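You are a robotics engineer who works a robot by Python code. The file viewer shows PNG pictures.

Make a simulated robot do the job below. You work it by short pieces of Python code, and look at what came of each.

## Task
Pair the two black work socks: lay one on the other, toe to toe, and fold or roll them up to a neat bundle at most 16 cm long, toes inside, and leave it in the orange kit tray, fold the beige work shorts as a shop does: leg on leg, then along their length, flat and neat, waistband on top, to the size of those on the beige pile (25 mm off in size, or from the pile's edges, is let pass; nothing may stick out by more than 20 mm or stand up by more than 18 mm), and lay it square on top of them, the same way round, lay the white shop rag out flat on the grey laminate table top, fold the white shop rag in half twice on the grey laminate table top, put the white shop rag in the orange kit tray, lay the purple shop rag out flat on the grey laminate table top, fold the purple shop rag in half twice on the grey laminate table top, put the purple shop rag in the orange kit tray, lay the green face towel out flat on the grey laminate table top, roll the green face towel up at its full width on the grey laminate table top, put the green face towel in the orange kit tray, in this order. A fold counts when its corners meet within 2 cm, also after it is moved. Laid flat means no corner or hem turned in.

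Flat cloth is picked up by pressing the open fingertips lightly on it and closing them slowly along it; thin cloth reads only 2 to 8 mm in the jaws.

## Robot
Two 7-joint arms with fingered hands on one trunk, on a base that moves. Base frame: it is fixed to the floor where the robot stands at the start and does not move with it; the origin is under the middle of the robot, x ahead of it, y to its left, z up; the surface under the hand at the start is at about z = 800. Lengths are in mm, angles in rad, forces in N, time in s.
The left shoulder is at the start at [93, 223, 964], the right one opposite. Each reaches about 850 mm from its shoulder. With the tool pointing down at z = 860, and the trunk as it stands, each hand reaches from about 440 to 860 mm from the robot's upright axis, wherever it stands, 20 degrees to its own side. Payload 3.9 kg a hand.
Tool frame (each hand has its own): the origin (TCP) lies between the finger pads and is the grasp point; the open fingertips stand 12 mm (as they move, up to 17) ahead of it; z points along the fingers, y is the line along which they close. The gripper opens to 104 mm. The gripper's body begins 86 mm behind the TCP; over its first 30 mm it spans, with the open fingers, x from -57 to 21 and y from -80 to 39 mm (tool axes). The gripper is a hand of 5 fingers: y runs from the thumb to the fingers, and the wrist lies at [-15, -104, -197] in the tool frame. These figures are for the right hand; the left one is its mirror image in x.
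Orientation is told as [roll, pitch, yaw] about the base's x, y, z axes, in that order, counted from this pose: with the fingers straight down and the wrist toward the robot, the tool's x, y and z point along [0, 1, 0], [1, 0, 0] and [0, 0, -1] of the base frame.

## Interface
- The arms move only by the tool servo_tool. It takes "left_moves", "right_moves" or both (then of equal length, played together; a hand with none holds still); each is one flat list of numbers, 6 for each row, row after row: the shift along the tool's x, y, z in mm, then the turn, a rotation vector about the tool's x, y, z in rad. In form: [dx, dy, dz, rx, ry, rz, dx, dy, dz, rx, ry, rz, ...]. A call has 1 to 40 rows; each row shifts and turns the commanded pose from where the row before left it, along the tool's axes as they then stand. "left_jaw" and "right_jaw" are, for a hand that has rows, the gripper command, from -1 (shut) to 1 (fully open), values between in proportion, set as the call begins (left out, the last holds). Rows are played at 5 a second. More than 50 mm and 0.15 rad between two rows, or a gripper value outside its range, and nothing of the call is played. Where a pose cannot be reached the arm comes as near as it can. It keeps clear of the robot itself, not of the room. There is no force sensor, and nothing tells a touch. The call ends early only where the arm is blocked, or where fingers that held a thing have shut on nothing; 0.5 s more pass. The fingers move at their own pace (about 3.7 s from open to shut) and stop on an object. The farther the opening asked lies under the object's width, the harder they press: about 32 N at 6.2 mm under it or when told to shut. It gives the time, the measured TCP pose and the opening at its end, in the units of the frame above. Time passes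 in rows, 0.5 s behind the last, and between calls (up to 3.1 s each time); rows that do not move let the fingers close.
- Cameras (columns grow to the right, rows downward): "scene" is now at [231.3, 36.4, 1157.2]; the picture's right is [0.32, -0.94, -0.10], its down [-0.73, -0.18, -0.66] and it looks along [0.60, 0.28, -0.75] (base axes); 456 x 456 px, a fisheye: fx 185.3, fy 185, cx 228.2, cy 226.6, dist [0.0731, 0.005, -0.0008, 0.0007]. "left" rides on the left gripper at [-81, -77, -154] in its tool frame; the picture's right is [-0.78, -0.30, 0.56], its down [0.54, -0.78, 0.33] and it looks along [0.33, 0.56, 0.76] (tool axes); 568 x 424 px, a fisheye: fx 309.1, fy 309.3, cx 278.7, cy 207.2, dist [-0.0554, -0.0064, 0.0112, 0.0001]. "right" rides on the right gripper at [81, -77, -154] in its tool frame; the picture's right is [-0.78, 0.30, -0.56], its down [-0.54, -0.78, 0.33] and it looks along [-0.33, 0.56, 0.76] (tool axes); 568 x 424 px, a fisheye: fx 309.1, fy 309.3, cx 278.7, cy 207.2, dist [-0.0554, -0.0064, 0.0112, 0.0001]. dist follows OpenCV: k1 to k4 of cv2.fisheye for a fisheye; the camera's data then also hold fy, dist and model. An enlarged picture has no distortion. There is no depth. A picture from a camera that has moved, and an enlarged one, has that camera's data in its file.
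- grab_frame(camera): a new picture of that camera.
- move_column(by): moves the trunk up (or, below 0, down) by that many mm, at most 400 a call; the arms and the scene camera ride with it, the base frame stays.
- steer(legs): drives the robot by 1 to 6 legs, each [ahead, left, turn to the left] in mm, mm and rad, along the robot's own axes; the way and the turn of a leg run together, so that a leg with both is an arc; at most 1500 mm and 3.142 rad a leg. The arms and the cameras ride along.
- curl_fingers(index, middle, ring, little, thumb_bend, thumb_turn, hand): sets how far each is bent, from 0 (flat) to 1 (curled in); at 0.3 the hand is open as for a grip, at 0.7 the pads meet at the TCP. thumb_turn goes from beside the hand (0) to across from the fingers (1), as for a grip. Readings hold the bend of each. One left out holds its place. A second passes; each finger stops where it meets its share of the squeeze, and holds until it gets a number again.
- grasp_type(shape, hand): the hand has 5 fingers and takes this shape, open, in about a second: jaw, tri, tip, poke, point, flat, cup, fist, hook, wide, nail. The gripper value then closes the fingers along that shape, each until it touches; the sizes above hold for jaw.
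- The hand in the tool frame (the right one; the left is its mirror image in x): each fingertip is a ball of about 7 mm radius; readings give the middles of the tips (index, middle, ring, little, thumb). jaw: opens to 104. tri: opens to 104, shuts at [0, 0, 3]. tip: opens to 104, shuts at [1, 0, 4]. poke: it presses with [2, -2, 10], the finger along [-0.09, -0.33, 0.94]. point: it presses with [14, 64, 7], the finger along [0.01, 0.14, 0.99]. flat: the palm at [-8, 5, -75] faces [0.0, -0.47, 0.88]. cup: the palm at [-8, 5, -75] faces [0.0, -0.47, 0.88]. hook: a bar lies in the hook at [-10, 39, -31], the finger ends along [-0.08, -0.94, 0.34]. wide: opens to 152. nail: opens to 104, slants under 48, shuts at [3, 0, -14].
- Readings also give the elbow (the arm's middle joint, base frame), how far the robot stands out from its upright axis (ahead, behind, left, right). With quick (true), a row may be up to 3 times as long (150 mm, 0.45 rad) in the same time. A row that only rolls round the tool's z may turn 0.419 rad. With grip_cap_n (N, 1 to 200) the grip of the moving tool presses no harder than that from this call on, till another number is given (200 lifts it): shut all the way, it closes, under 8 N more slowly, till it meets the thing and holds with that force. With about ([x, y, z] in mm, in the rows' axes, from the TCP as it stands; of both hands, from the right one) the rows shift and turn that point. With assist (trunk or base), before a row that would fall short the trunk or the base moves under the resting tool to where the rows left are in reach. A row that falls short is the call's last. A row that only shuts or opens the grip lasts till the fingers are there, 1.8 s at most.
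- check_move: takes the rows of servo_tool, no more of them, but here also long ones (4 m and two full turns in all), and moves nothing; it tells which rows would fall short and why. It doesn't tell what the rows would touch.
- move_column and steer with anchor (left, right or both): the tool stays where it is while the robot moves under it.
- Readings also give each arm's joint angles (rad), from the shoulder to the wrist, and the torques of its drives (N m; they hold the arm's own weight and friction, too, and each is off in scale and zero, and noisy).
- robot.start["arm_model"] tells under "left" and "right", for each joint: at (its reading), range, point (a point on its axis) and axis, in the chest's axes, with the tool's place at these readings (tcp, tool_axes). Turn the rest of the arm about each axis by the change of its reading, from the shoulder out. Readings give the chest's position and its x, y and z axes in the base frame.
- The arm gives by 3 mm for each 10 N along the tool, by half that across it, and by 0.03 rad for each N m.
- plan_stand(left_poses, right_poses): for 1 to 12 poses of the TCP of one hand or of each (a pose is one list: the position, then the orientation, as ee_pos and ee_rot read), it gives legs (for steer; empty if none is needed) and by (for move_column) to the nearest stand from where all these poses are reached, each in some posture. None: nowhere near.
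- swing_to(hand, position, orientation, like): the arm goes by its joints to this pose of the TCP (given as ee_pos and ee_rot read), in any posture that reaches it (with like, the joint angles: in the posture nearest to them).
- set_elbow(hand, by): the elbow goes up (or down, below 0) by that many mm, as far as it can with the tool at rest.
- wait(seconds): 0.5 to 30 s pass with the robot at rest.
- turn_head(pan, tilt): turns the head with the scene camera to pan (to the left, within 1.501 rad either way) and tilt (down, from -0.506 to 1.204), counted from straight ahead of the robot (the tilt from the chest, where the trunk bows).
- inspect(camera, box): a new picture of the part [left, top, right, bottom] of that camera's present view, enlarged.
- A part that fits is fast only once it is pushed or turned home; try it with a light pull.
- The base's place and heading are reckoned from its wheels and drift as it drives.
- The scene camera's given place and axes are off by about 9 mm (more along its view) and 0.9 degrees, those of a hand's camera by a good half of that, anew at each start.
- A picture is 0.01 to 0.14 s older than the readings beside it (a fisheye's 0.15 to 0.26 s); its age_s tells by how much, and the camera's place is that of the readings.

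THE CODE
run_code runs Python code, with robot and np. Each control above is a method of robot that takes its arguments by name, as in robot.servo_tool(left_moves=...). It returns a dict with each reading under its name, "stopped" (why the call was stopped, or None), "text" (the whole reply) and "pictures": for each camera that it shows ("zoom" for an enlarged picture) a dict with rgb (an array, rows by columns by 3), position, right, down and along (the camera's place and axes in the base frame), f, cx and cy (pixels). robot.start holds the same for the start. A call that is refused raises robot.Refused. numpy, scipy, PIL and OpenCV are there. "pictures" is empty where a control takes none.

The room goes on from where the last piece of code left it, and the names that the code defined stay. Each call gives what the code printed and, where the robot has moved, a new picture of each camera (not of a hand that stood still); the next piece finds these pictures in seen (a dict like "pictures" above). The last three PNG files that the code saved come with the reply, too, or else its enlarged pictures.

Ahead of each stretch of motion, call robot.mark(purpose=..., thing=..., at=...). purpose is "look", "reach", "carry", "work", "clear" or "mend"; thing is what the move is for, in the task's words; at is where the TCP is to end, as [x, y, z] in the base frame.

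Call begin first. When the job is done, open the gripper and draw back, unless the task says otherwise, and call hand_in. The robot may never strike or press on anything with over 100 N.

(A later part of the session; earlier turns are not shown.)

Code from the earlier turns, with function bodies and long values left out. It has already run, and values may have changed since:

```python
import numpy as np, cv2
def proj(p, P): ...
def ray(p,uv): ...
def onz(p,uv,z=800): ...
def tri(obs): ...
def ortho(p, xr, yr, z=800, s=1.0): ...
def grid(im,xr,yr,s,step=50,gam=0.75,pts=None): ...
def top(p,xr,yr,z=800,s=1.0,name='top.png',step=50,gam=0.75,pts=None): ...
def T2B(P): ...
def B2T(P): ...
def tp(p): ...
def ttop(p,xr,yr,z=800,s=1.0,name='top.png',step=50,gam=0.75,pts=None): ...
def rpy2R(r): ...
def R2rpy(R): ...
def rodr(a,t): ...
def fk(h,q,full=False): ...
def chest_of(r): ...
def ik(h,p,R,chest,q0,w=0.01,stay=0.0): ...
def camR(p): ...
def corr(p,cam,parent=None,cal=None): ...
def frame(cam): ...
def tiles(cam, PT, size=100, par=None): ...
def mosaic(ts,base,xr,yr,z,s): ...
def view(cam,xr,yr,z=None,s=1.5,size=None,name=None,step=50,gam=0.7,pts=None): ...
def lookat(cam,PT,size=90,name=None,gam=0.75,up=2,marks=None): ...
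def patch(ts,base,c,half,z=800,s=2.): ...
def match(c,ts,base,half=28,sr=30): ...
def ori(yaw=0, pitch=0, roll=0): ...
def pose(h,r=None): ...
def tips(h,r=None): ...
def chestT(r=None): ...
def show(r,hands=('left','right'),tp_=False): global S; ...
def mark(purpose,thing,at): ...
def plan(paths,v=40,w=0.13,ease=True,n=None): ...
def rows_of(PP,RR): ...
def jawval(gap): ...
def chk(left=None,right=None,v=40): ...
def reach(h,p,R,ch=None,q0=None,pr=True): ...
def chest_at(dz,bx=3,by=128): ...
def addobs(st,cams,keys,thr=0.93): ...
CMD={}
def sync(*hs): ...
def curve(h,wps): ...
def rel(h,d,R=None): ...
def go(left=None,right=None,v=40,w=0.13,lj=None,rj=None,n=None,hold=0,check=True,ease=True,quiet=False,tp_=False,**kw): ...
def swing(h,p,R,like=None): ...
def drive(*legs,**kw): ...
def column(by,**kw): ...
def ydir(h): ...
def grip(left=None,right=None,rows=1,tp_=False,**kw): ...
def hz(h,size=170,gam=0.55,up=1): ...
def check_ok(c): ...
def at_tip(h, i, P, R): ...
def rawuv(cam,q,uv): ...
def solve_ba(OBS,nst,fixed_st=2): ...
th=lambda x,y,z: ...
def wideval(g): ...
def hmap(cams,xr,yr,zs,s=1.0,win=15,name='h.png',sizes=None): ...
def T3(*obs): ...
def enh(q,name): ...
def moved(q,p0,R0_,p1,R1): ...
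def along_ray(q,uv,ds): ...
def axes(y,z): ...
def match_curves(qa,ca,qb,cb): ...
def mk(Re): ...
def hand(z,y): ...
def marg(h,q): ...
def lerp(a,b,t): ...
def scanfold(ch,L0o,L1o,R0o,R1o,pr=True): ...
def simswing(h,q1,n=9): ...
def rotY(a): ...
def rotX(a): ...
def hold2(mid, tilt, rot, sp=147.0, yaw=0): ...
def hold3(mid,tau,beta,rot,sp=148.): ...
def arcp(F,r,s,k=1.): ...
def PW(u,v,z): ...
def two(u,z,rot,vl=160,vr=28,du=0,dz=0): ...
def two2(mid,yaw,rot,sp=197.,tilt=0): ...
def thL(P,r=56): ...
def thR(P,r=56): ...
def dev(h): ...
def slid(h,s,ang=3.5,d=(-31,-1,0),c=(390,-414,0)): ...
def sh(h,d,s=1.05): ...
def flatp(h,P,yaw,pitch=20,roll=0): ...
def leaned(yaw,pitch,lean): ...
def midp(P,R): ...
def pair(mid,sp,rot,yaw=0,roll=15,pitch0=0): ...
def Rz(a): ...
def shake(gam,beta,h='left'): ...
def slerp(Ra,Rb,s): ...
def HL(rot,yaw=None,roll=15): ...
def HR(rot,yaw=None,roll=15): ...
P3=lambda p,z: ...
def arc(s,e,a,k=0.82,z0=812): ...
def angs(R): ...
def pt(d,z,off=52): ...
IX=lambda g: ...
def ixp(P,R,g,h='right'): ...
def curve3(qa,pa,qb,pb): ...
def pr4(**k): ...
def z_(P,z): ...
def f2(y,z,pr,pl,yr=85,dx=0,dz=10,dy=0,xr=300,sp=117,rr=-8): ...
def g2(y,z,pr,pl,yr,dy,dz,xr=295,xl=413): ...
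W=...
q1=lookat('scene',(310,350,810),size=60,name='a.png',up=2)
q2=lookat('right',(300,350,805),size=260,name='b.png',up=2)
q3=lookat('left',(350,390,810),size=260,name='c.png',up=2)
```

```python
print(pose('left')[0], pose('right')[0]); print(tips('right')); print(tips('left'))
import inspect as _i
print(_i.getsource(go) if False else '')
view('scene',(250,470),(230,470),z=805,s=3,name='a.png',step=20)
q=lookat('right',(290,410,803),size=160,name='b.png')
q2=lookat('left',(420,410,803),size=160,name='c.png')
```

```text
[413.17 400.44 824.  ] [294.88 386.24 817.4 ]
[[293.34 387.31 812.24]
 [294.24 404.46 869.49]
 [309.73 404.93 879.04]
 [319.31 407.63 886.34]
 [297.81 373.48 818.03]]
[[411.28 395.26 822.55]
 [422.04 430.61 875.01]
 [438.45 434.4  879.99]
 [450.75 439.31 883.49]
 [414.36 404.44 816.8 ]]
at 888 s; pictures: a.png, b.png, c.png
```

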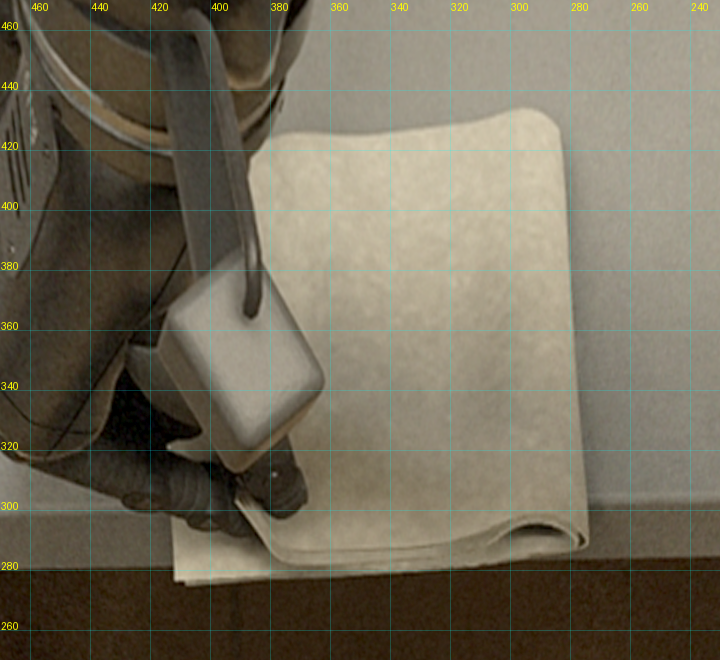

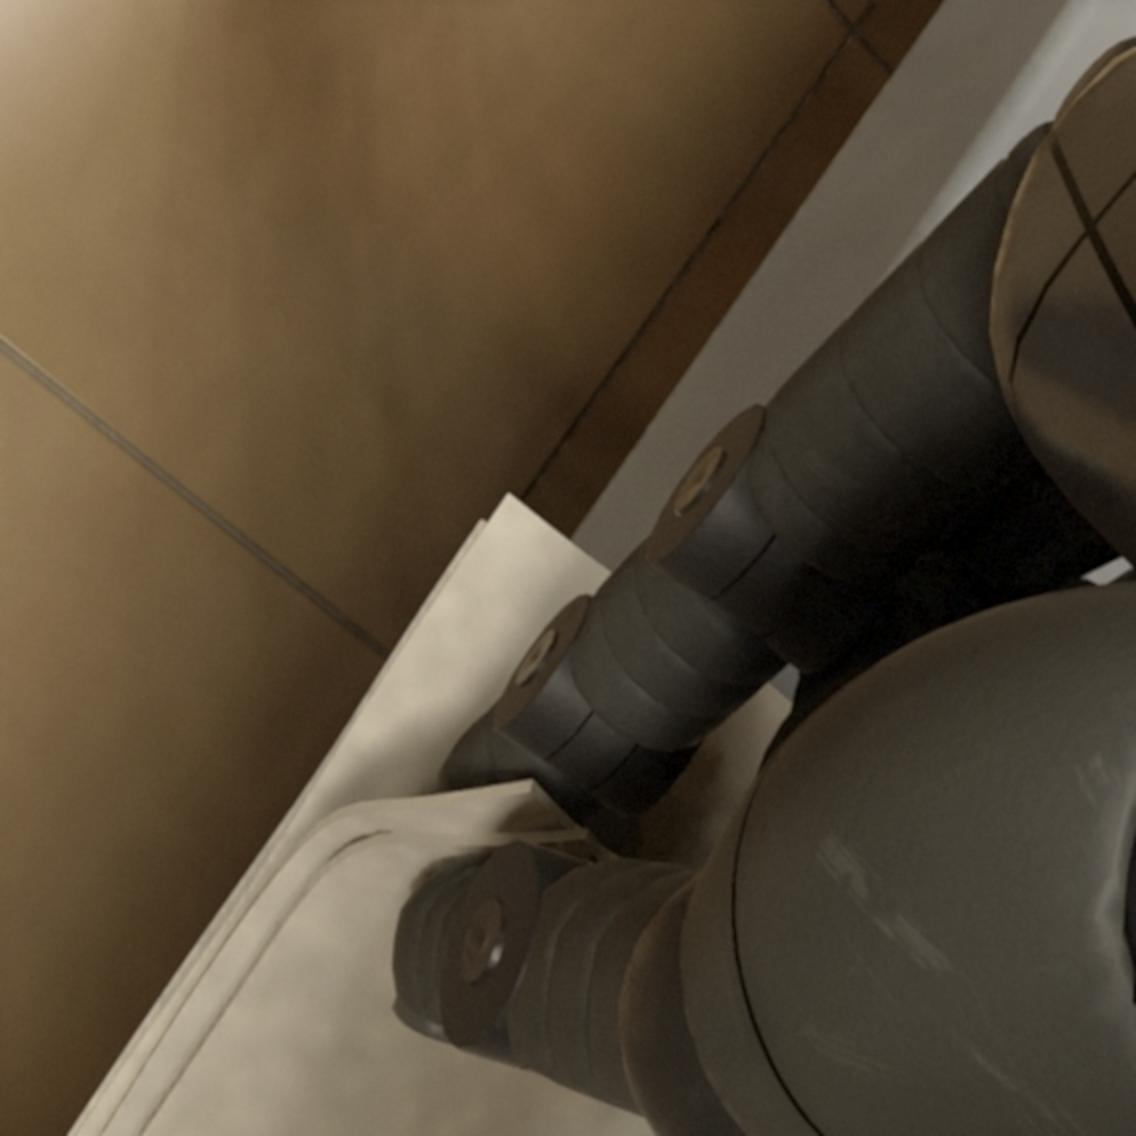

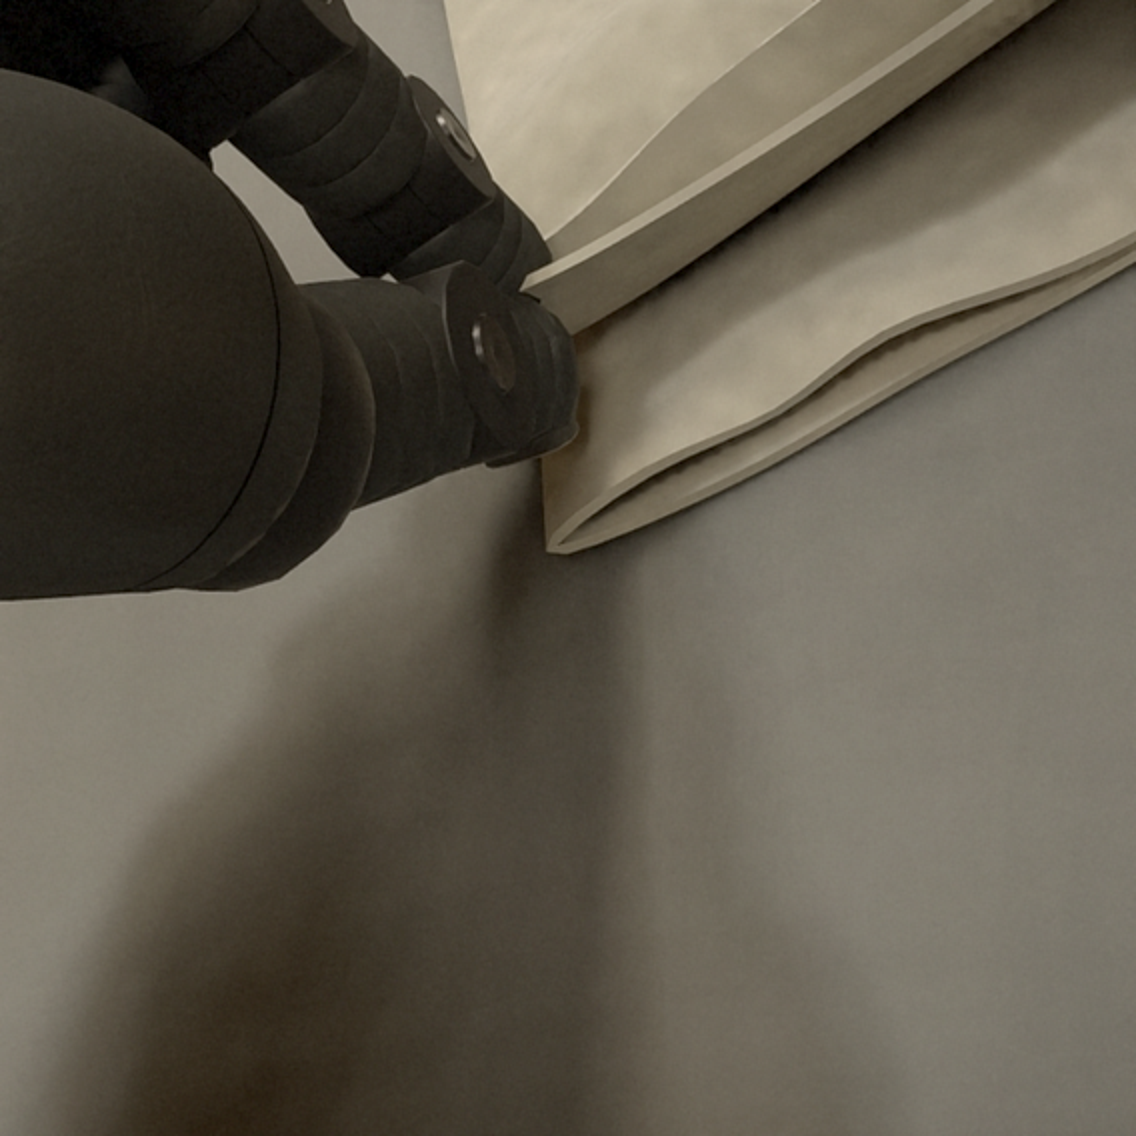

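```python
mark('work','white shop rag',(295,392,817))
pr,Rr=CMD['right']; pl,Rl=CMD['left']
go(left=[(pl+np.array([0,3,0]),Rl)],right=[(pr+np.array([-1,6,0]),Rr)],n=2,hold=3)
print(tips('right')[[0,4]]); print(tips('left')[[0,4]])
view('scene',(250,470),(230,470),z=805,s=3,name='a.png',step=20)
q=lookat('right',(290,410,803),size=160,name='b.png')
q2=lookat('left',(350,410,803),size=260,name='c.png')
```

```text
t 889.4 stopped None baseT [-190.  311.] 0.011
  left [412.9 402.8 823.9] ypr [-89.9  27.8  -0.1] gap 0.0 q [ 1.25  0.46 -1.    0.89  2.15 -1.29 -1.43] el [132. 663. 960.]
  right [293.9 391.7 817.7] ypr [ 93.1 -22.   -8.2] gap 0.0 q [ 1.73  0.08 -1.73  1.4   1.59 -1.13 -0.36] el [ 187.   81. 1086.]
[[292.34 392.77 812.54]
 [296.81 378.95 818.35]]
[[410.96 397.61 822.45]
 [414.04 406.79 816.7 ]]
at 889 s; pictures: scene, right, a.png, b.png, c.png
```

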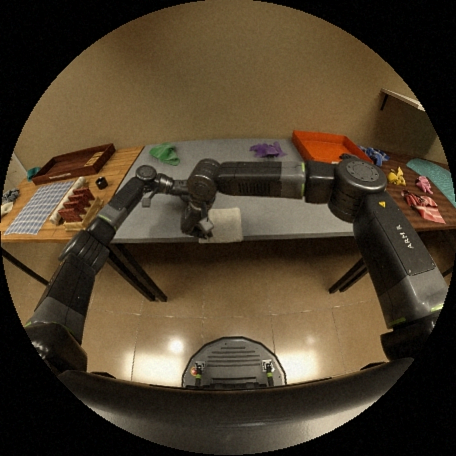

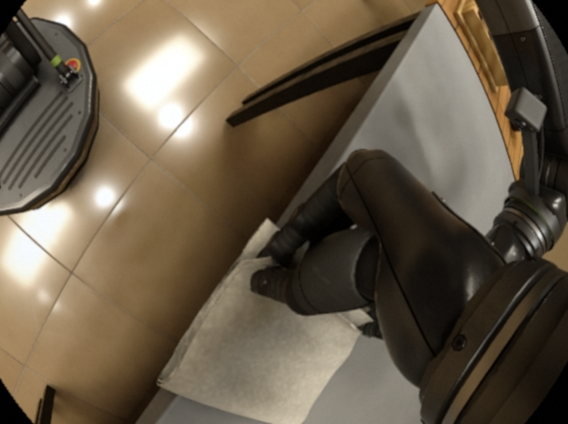

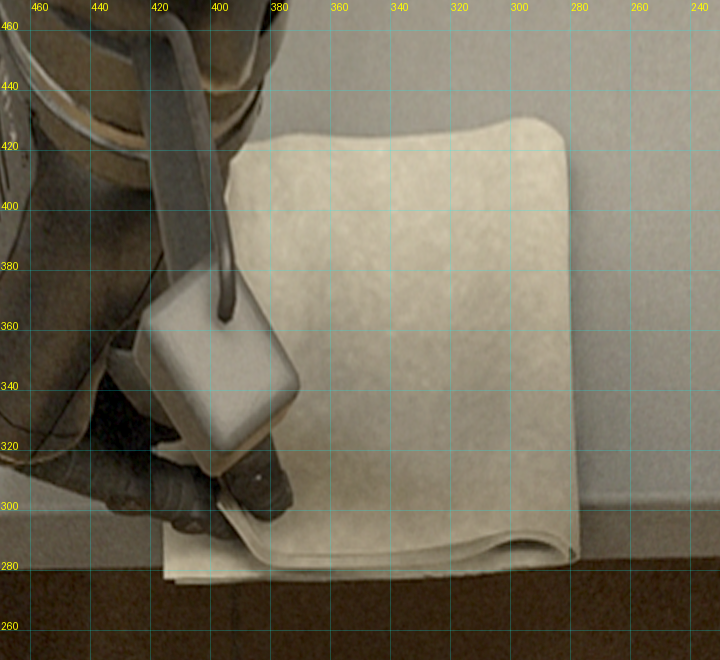

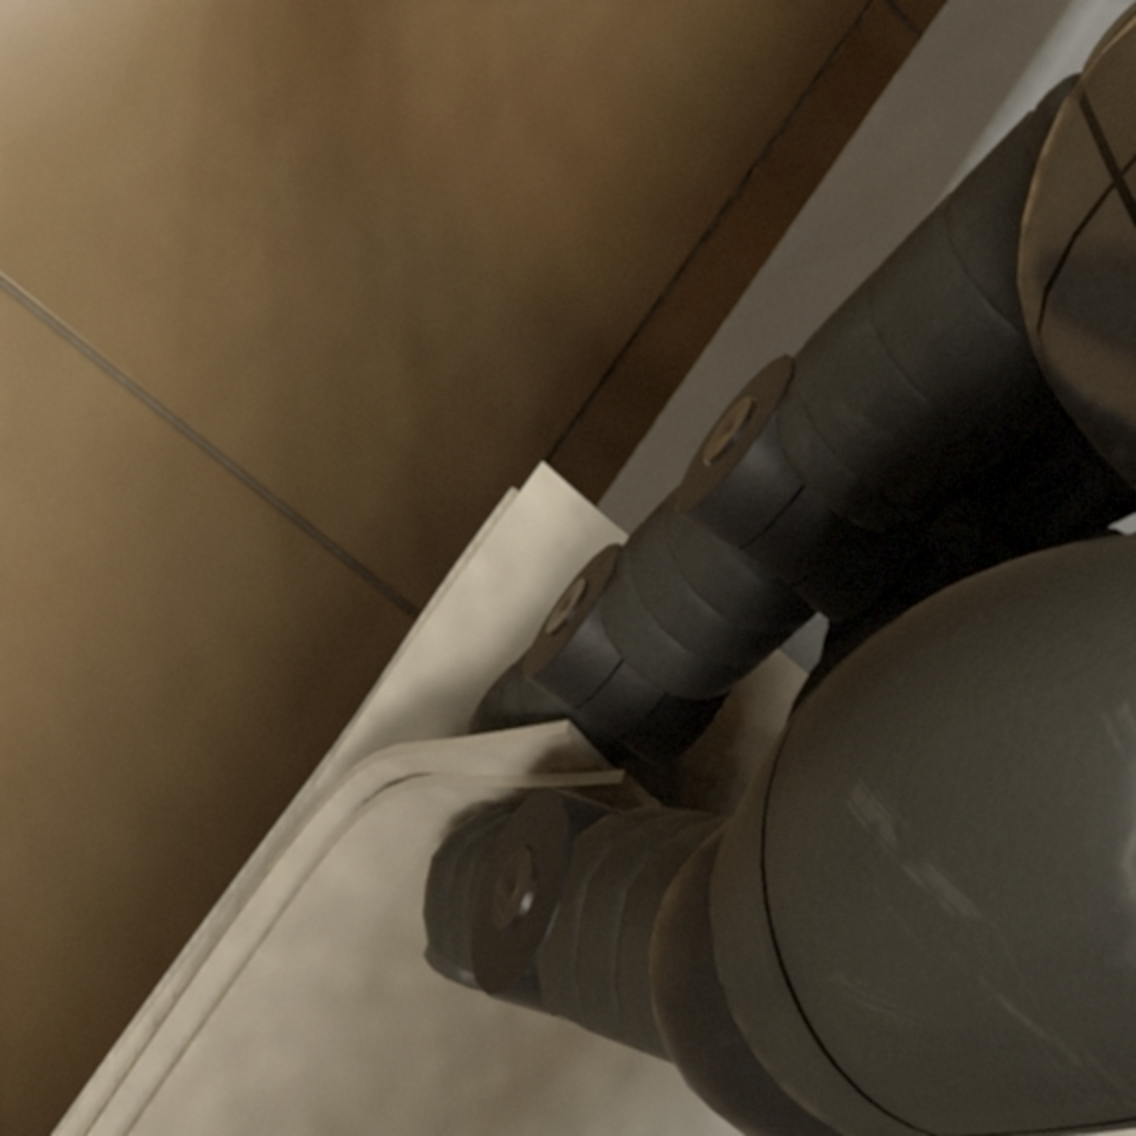

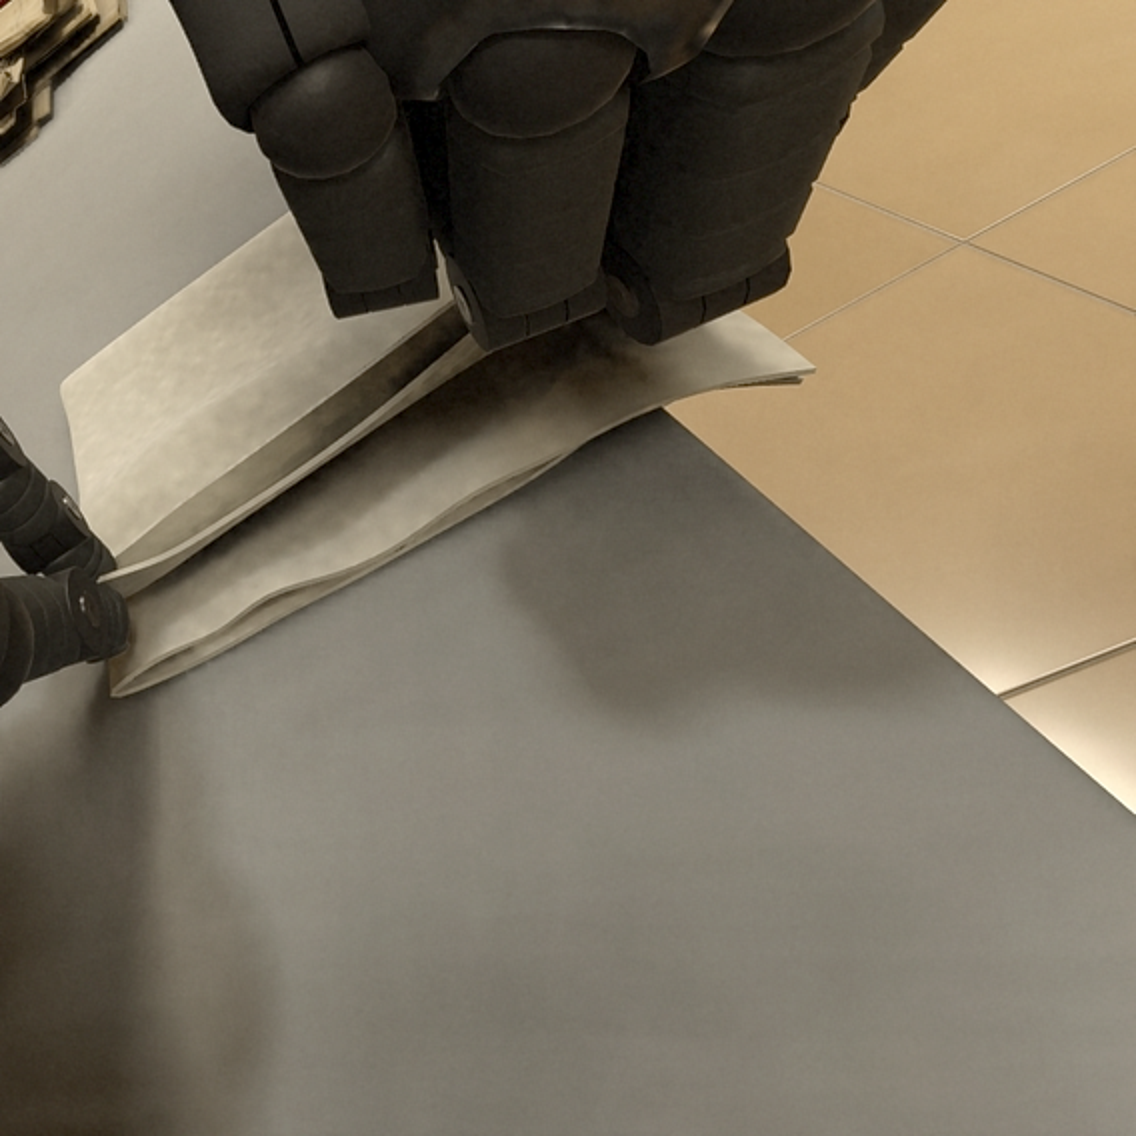

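```python
mark('clear','white shop rag',(310,440,850))
pr,Rr=CMD['right']; pl,Rl=CMD['left']
go(left=[(pl+np.array([0,3,4]),Rl)],right=[(pr+np.array([0,2,3]),Rr)],n=2,hold=4,lj=jawval(20),rj=jawval(20))
print(tips('right')[[0,4]]); print(tips('left')[[0,4]])
q=lookat('right',(290,410,803),size=160,name='b.png')
q2=lookat('left',(390,410,803),size=220,name='c.png')
```

```text
t 890.9 stopped None baseT [-190.  311.] 0.011
  left [413.4 406.1 828.3] ypr [-89.9  27.8  -0.1] gap 22.2 q [ 1.26  0.46 -1.    0.89  2.15 -1.3  -1.42] el [132. 665. 962.]
  right [293.8 394.  820.7] ypr [ 93.1 -22.   -8.2] gap 21.7 q [ 1.73  0.08 -1.73  1.4   1.59 -1.14 -0.36] el [ 187.   83. 1087.]
[[293.51 407.76 810.74]
 [295.76 375.3  825.49]]
[[412.15 388.25 832.84]
 [413.39 420.34 816.95]]
at 891 s; pictures: scene, right, left, b.png, c.png
```

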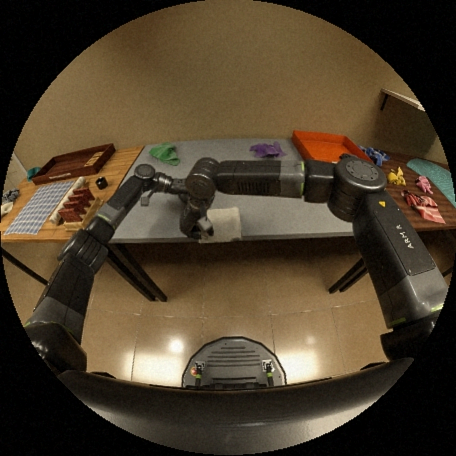

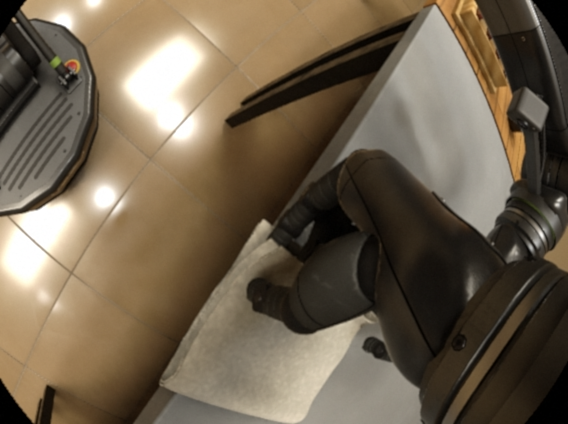

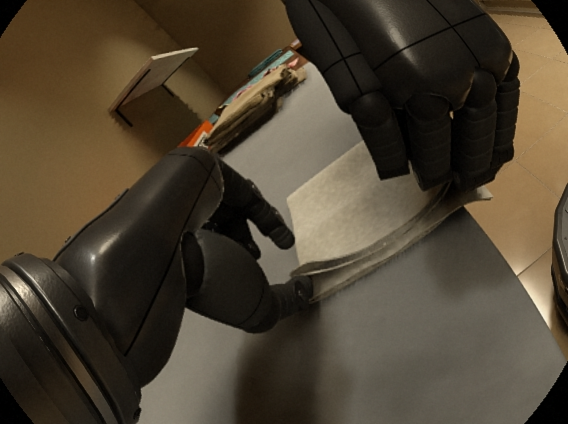

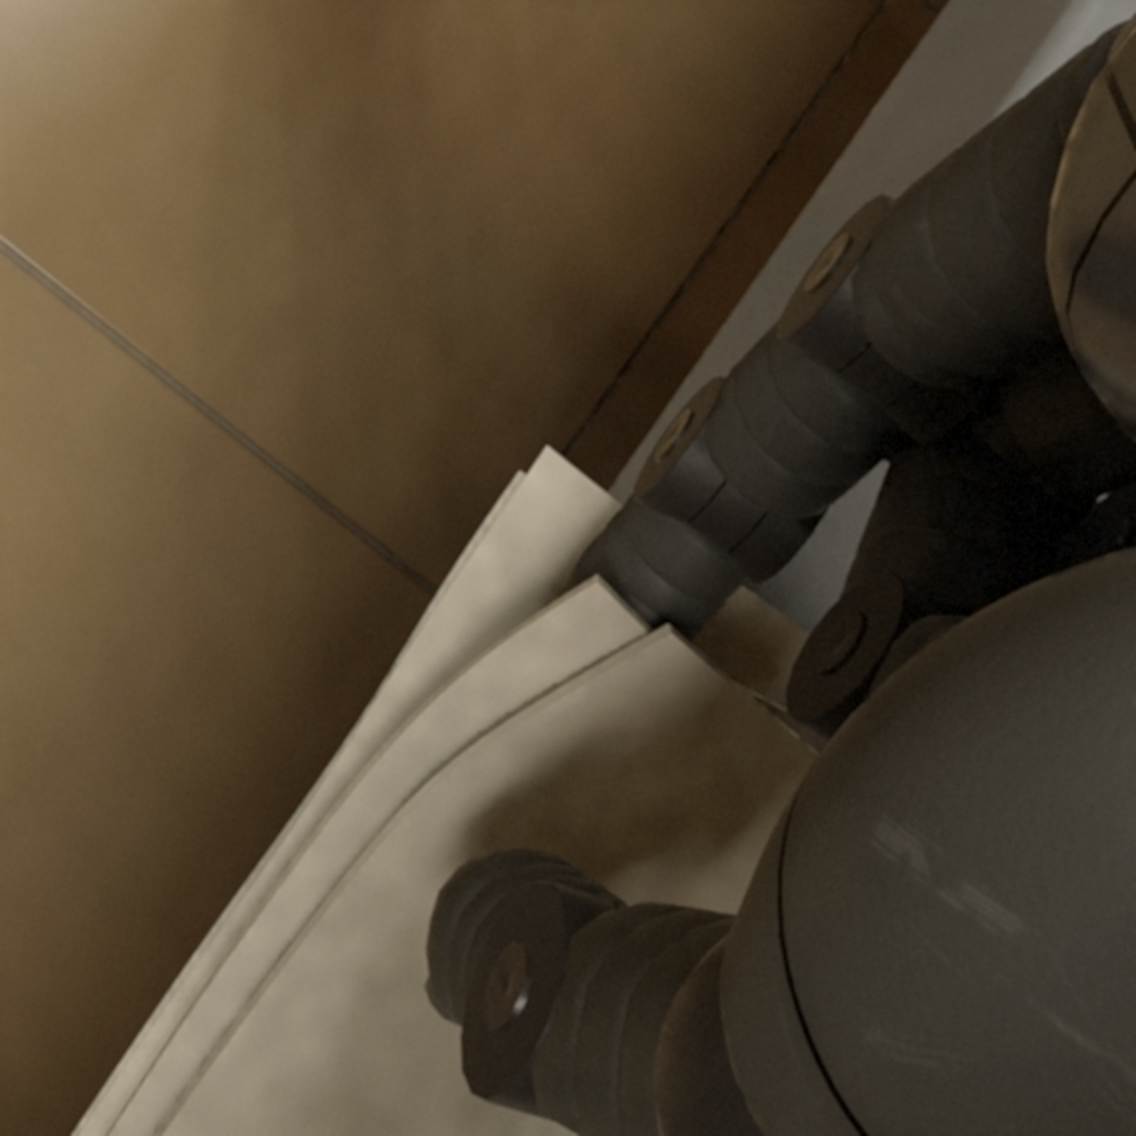

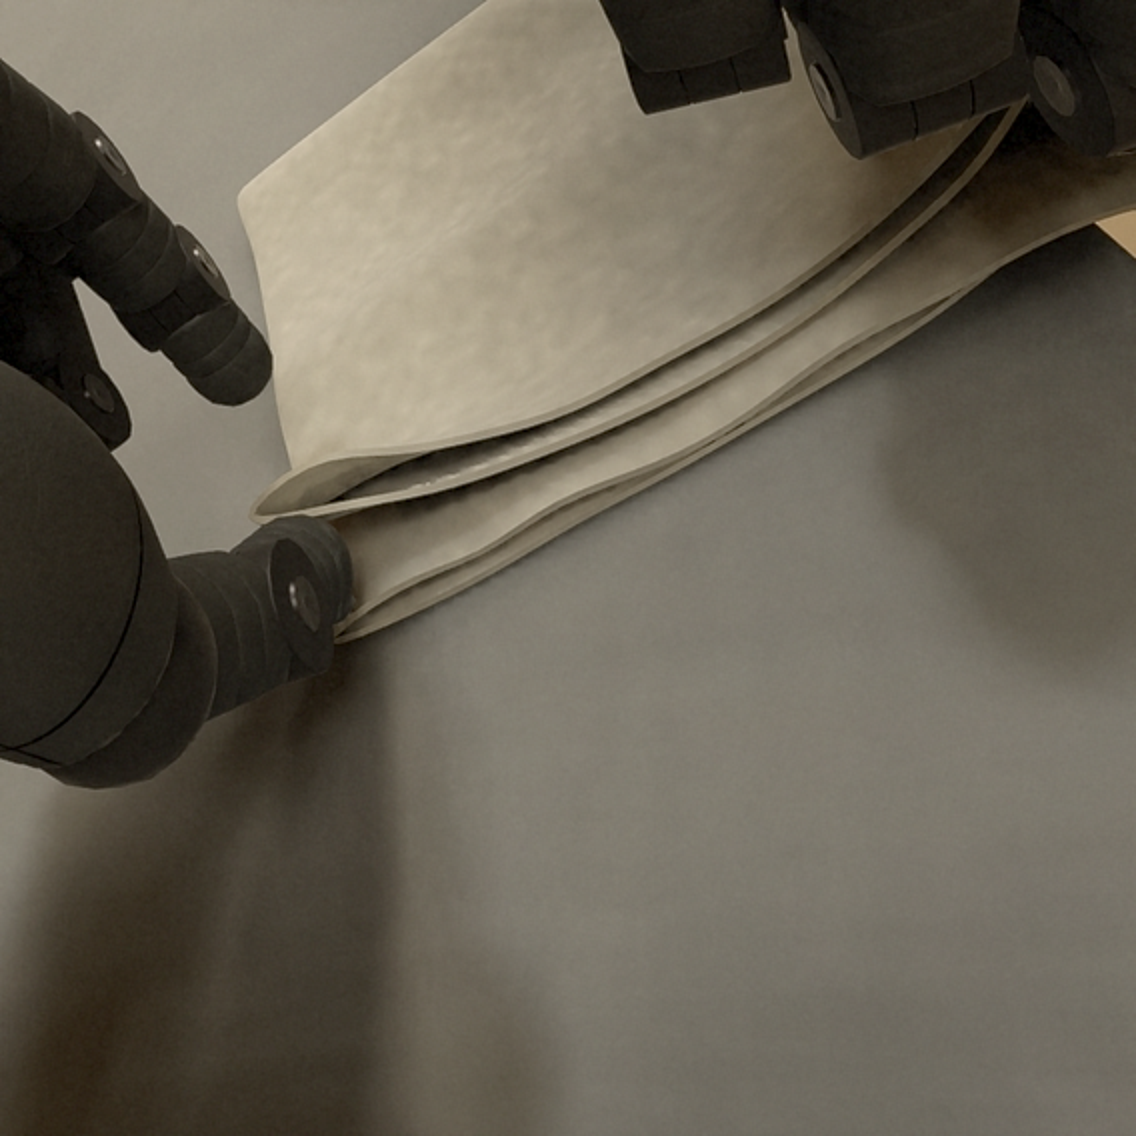

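```python
pr,Rr=CMD['right']; pl,Rl=CMD['left']
go(left=[(pl+np.array([0,16,0]),Rl)],right=[(pr+np.array([0,16,1]),Rr)],n=3,hold=3)
print(tips('right')[[0,4]]); print(tips('left')[[0,4]])
q=lookat('right',(290,410,803),size=160,name='b.png')
q2=lookat('left',(370,410,803),size=240,name='c.png')
view('scene',(250,470),(230,470),z=805,s=3,name='a.png',step=20)
```

```text
t 892.2 stopped None baseT [-190.  311.] 0.011
  left [413.5 422.  827.9] ypr [-89.9  27.8  -0.1] gap 22.2 q [ 1.26  0.48 -0.99  0.87  2.15 -1.33 -1.44] el [130. 670. 963.]
  right [293.9 409.5 821.6] ypr [ 93.1 -22.   -8.1] gap 21.7 q [ 1.74  0.02 -1.74  1.35  1.61 -1.13 -0.36] el [ 186.   99. 1090.]
[[293.61 423.26 811.64]
 [295.86 390.79 826.39]]
[[412.2  404.19 832.44]
 [413.45 436.28 816.55]]
at 892 s; pictures: scene, right, left, b.png, c.png, a.png
```

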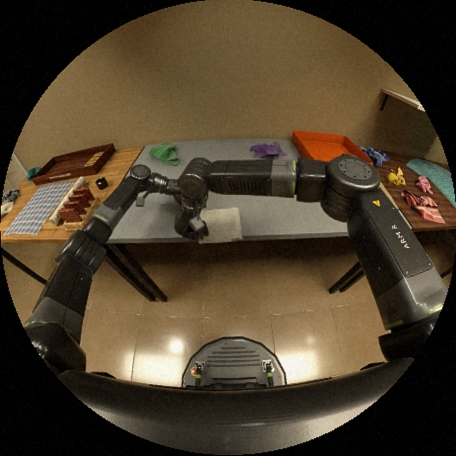

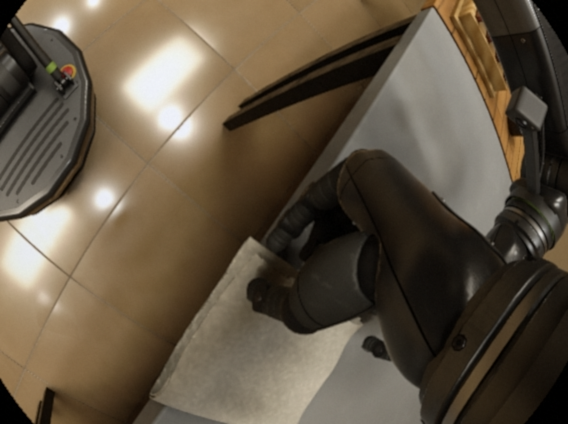

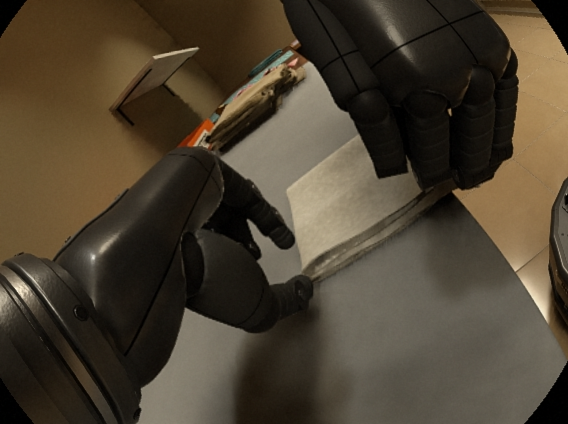

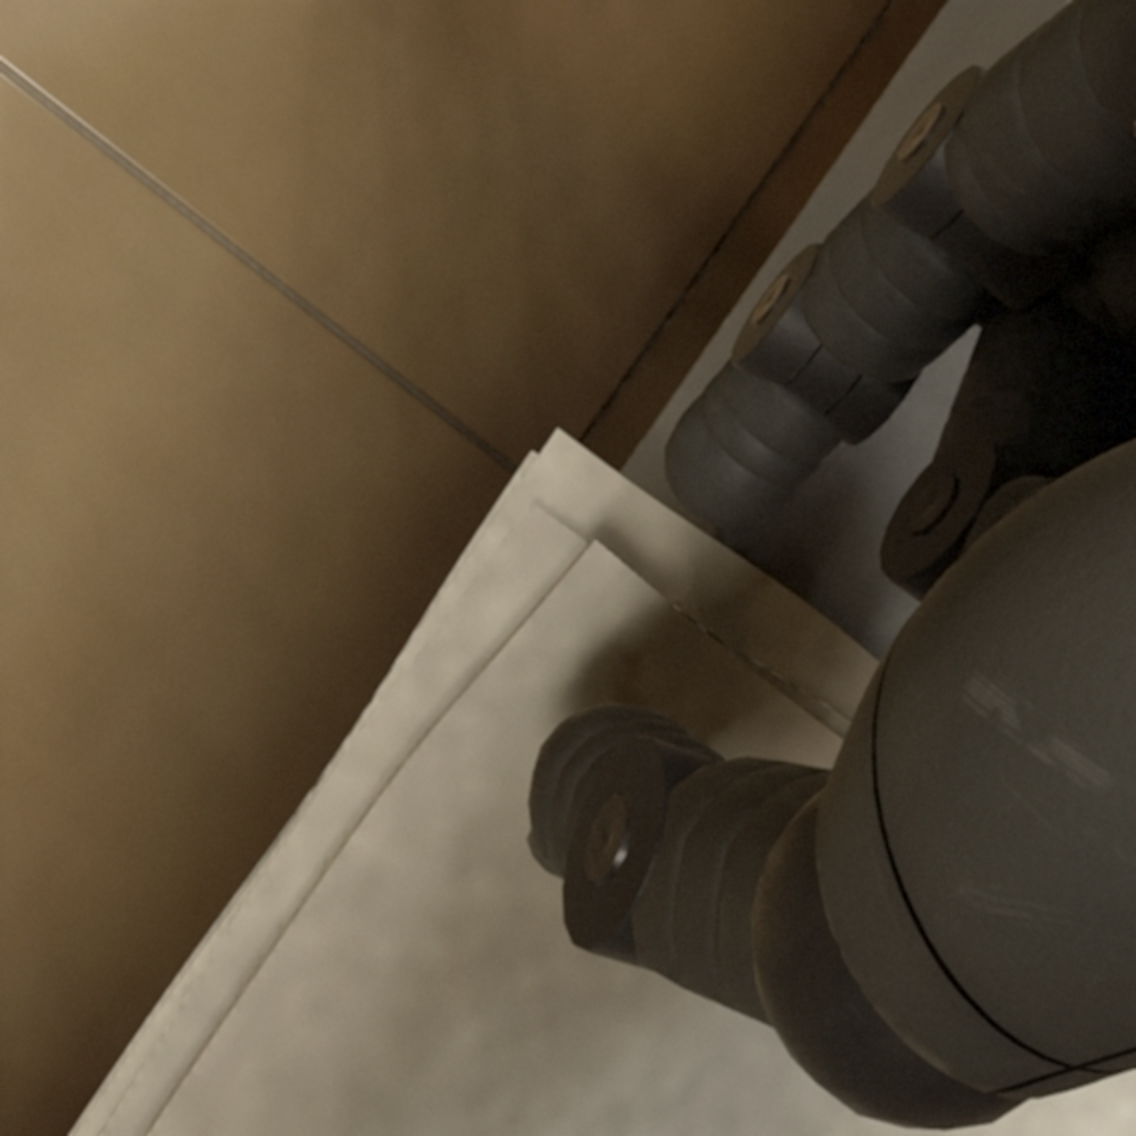

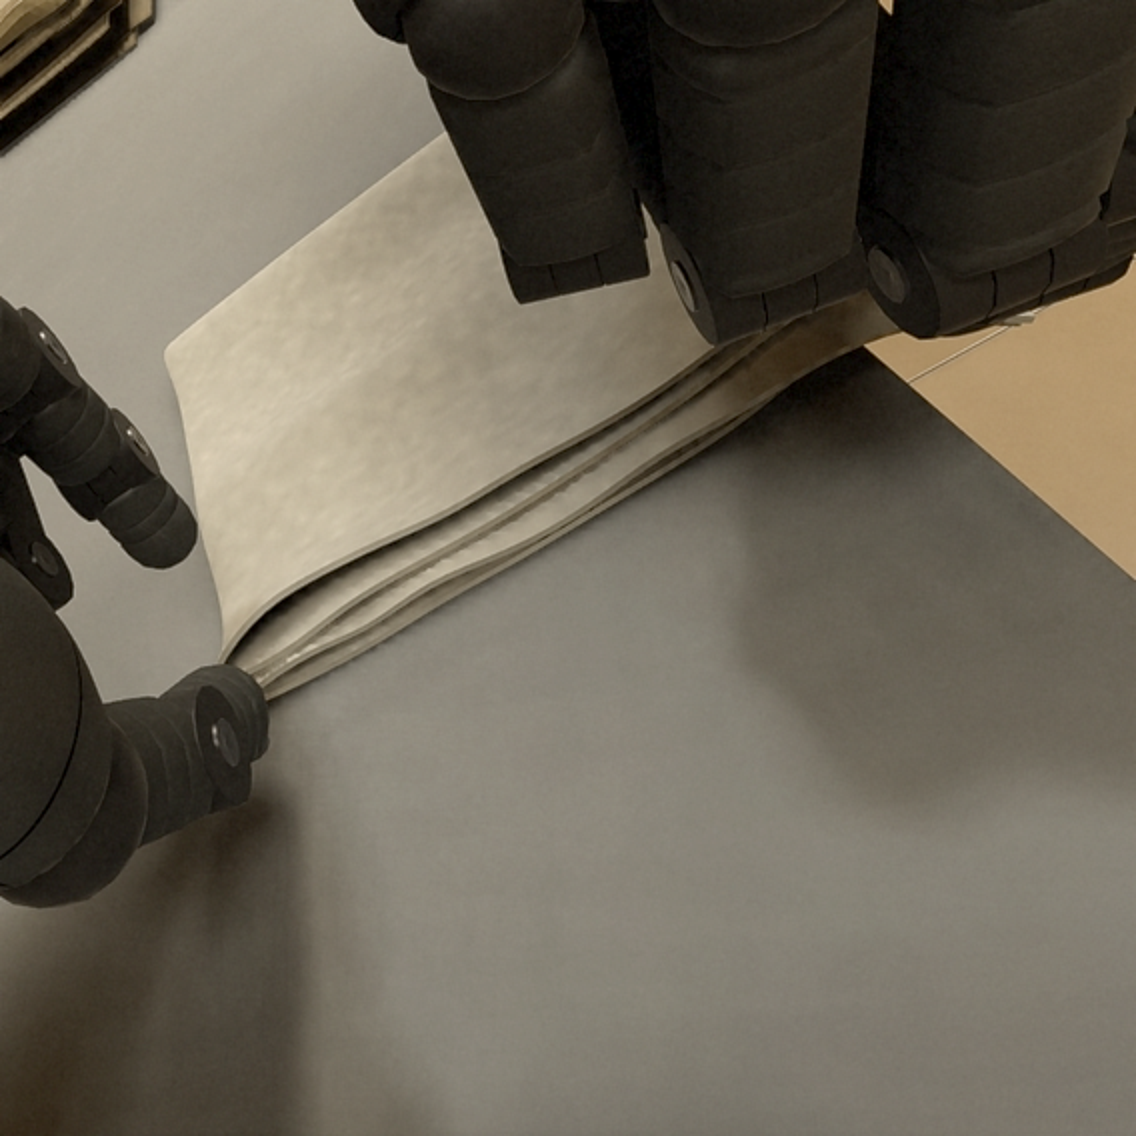

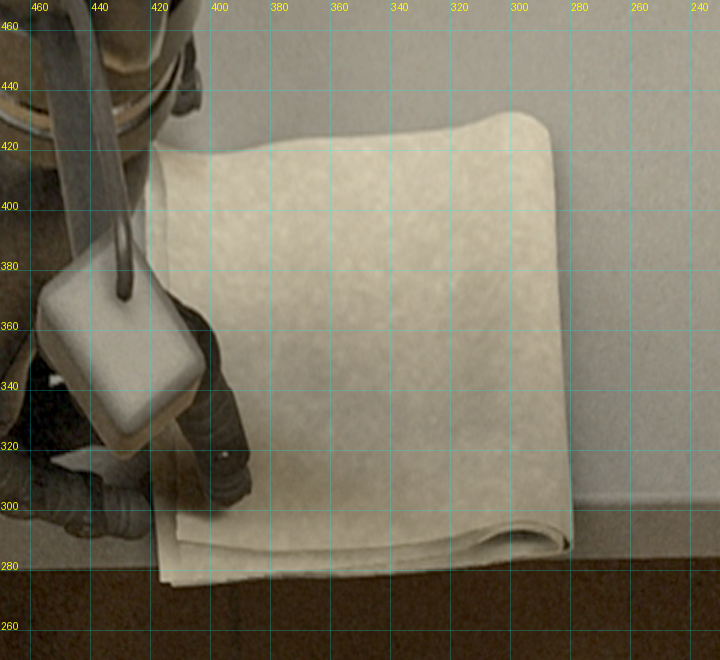

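```python
qs=lookat('scene',(290,410,803),size=90,name='a.png')
print(qs['rgb'].shape if 'rgb' in qs else qs.keys())
```

```text
(912, 912, 3)
at 892 s; pictures: a.png
```

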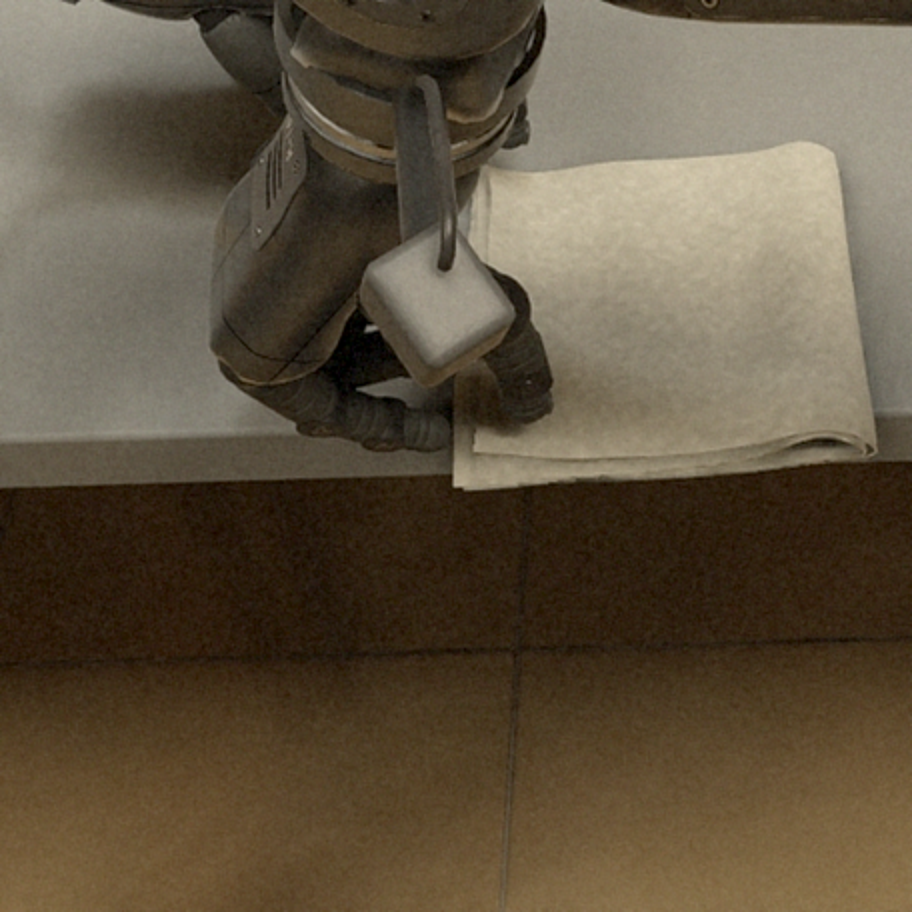

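```python
A=T3((qs,(464,490)),(q,(532,450))); D=T3((qs,(453,486)),(q,(558,428))); Bc=T3((qs,(474,452)),(q,(595,540)))
print(A,D,Bc)
for nm,uv,z in (('A',(532,450),795),('D',(558,428),797.5),('C',(535,500),800.5),('B',(595,540),805)):
    print(nm,onz(q,uv,z))
```

```text
[284.6 415.2 790.4] [0.1 0.1]
[284.1 418.3 793.6] [0.2 0.2]
[288.4 410.1 806.6] [0.2 0.2]
[284.6  415.23 790.4 ] [284.06 418.35 793.59] [288.41 410.06 806.63]
A [282.51 414.46 795.  ]
D [282.27 417.54 797.5 ]
C [283.51 409.97 800.5 ]
B [289.34 410.06 805.  ]
at 892 s; pictures: none, as the robot has not moved
```

```python
Rr=CMD['right'][1]
def tipat(h,i,P,R,gap=104):
    # pose that puts tip i (0 index, 4 thumb) at P for a given opening ('tip' shape)
    sx=1 if h=='right' else -1
    t=np.array([sx*3.,gap/2+7,4.]) if i==0 else np.array([0,-(gap/2+7),3.])
    return (np.array(P,float)-R@t,R)
p,R=pose('right'); print((tips('right')-p)@R)
print(ixp('right',np.array([400,350,812.]),90) if False else '')
Lst=(np.array([300,490,880.]),ori(-20,30,-15))
rp=[(CMD['right'][0]+np.array([0,0,25]),Rr),tipat('right',0,(360,385,845),Rr),tipat('right',0,(396,350,826),Rr)]
lp=[(CMD['left'][0]+np.array([0,25,25]),CMD['left'][1]),(np.array([365,490,880.]),ori(-55,30,-8)),Lst]
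print(chk(left=lp,right=rp)['text'])
```

```text
[[  0.1  16.5   4.1]
 [ -7.6  -2.8 -46.8]
 [-25.   -7.7 -54.2]
 [-36.2  -8.1 -61.6]
 [ -0.6 -19.2   2.7]]

every row is in reach
left fingertips at the last pose, as now bent (base frame): [[132.0, 561.0, 886.0], [89.0, 584.0, 915.0], [85.0, 602.0, 917.0], [82.0, 614.0, 920.0], [100.0, 563.0, 869.0]]
right fingertips at the last pose, as now bent (base frame): [[270.0, 430.0, 842.0], [271.0, 431.0, 897.0], [285.0, 438.0, 908.0], [293.0, 444.0, 916.0], [283.0, 400.0, 856.0]]
at 892 s; pictures: scene
```

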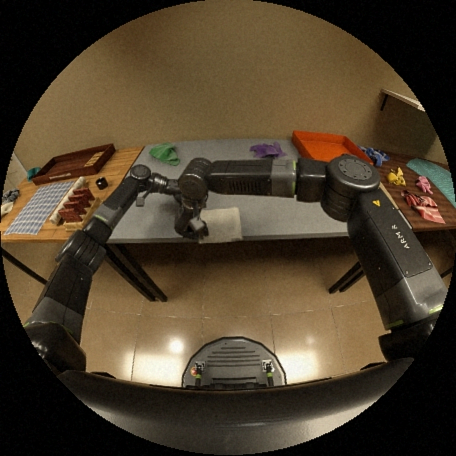

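```python
mark('reach','white shop rag',rp[-1][0])
go(left=lp,right=rp,n=14,hold=2,rj=1,lj=jawval(30))
print(tips('right')[[0,4]])
view('scene',(250,470),(230,470),z=805,s=3,name='a.png',step=20)
q2=lookat('left',(350,400,803),size=240,name='c.png')
```

```text
t 895.5 stopped None baseT [-190.  311.] 0.011
  left [299.9 490.  880.6] ypr [-20.   30.1 -15. ] gap 30.6 q [ 0.85  1.24 -0.95  2.22  0.58 -0.49  0.98] el [-56. 838. 998.]
  right [401.9 297.6 851.9] ypr [ 93.  -22.   -8.1] gap 97.1 q [ 1.73  0.18 -1.64  1.08  1.72 -1.25 -0.82] el [ 184.   49. 1089.]
[[399.42 351.08 828.02]
 [404.51 243.01 872.85]]
at 897 s; pictures: scene, right, left, a.png, c.png
```

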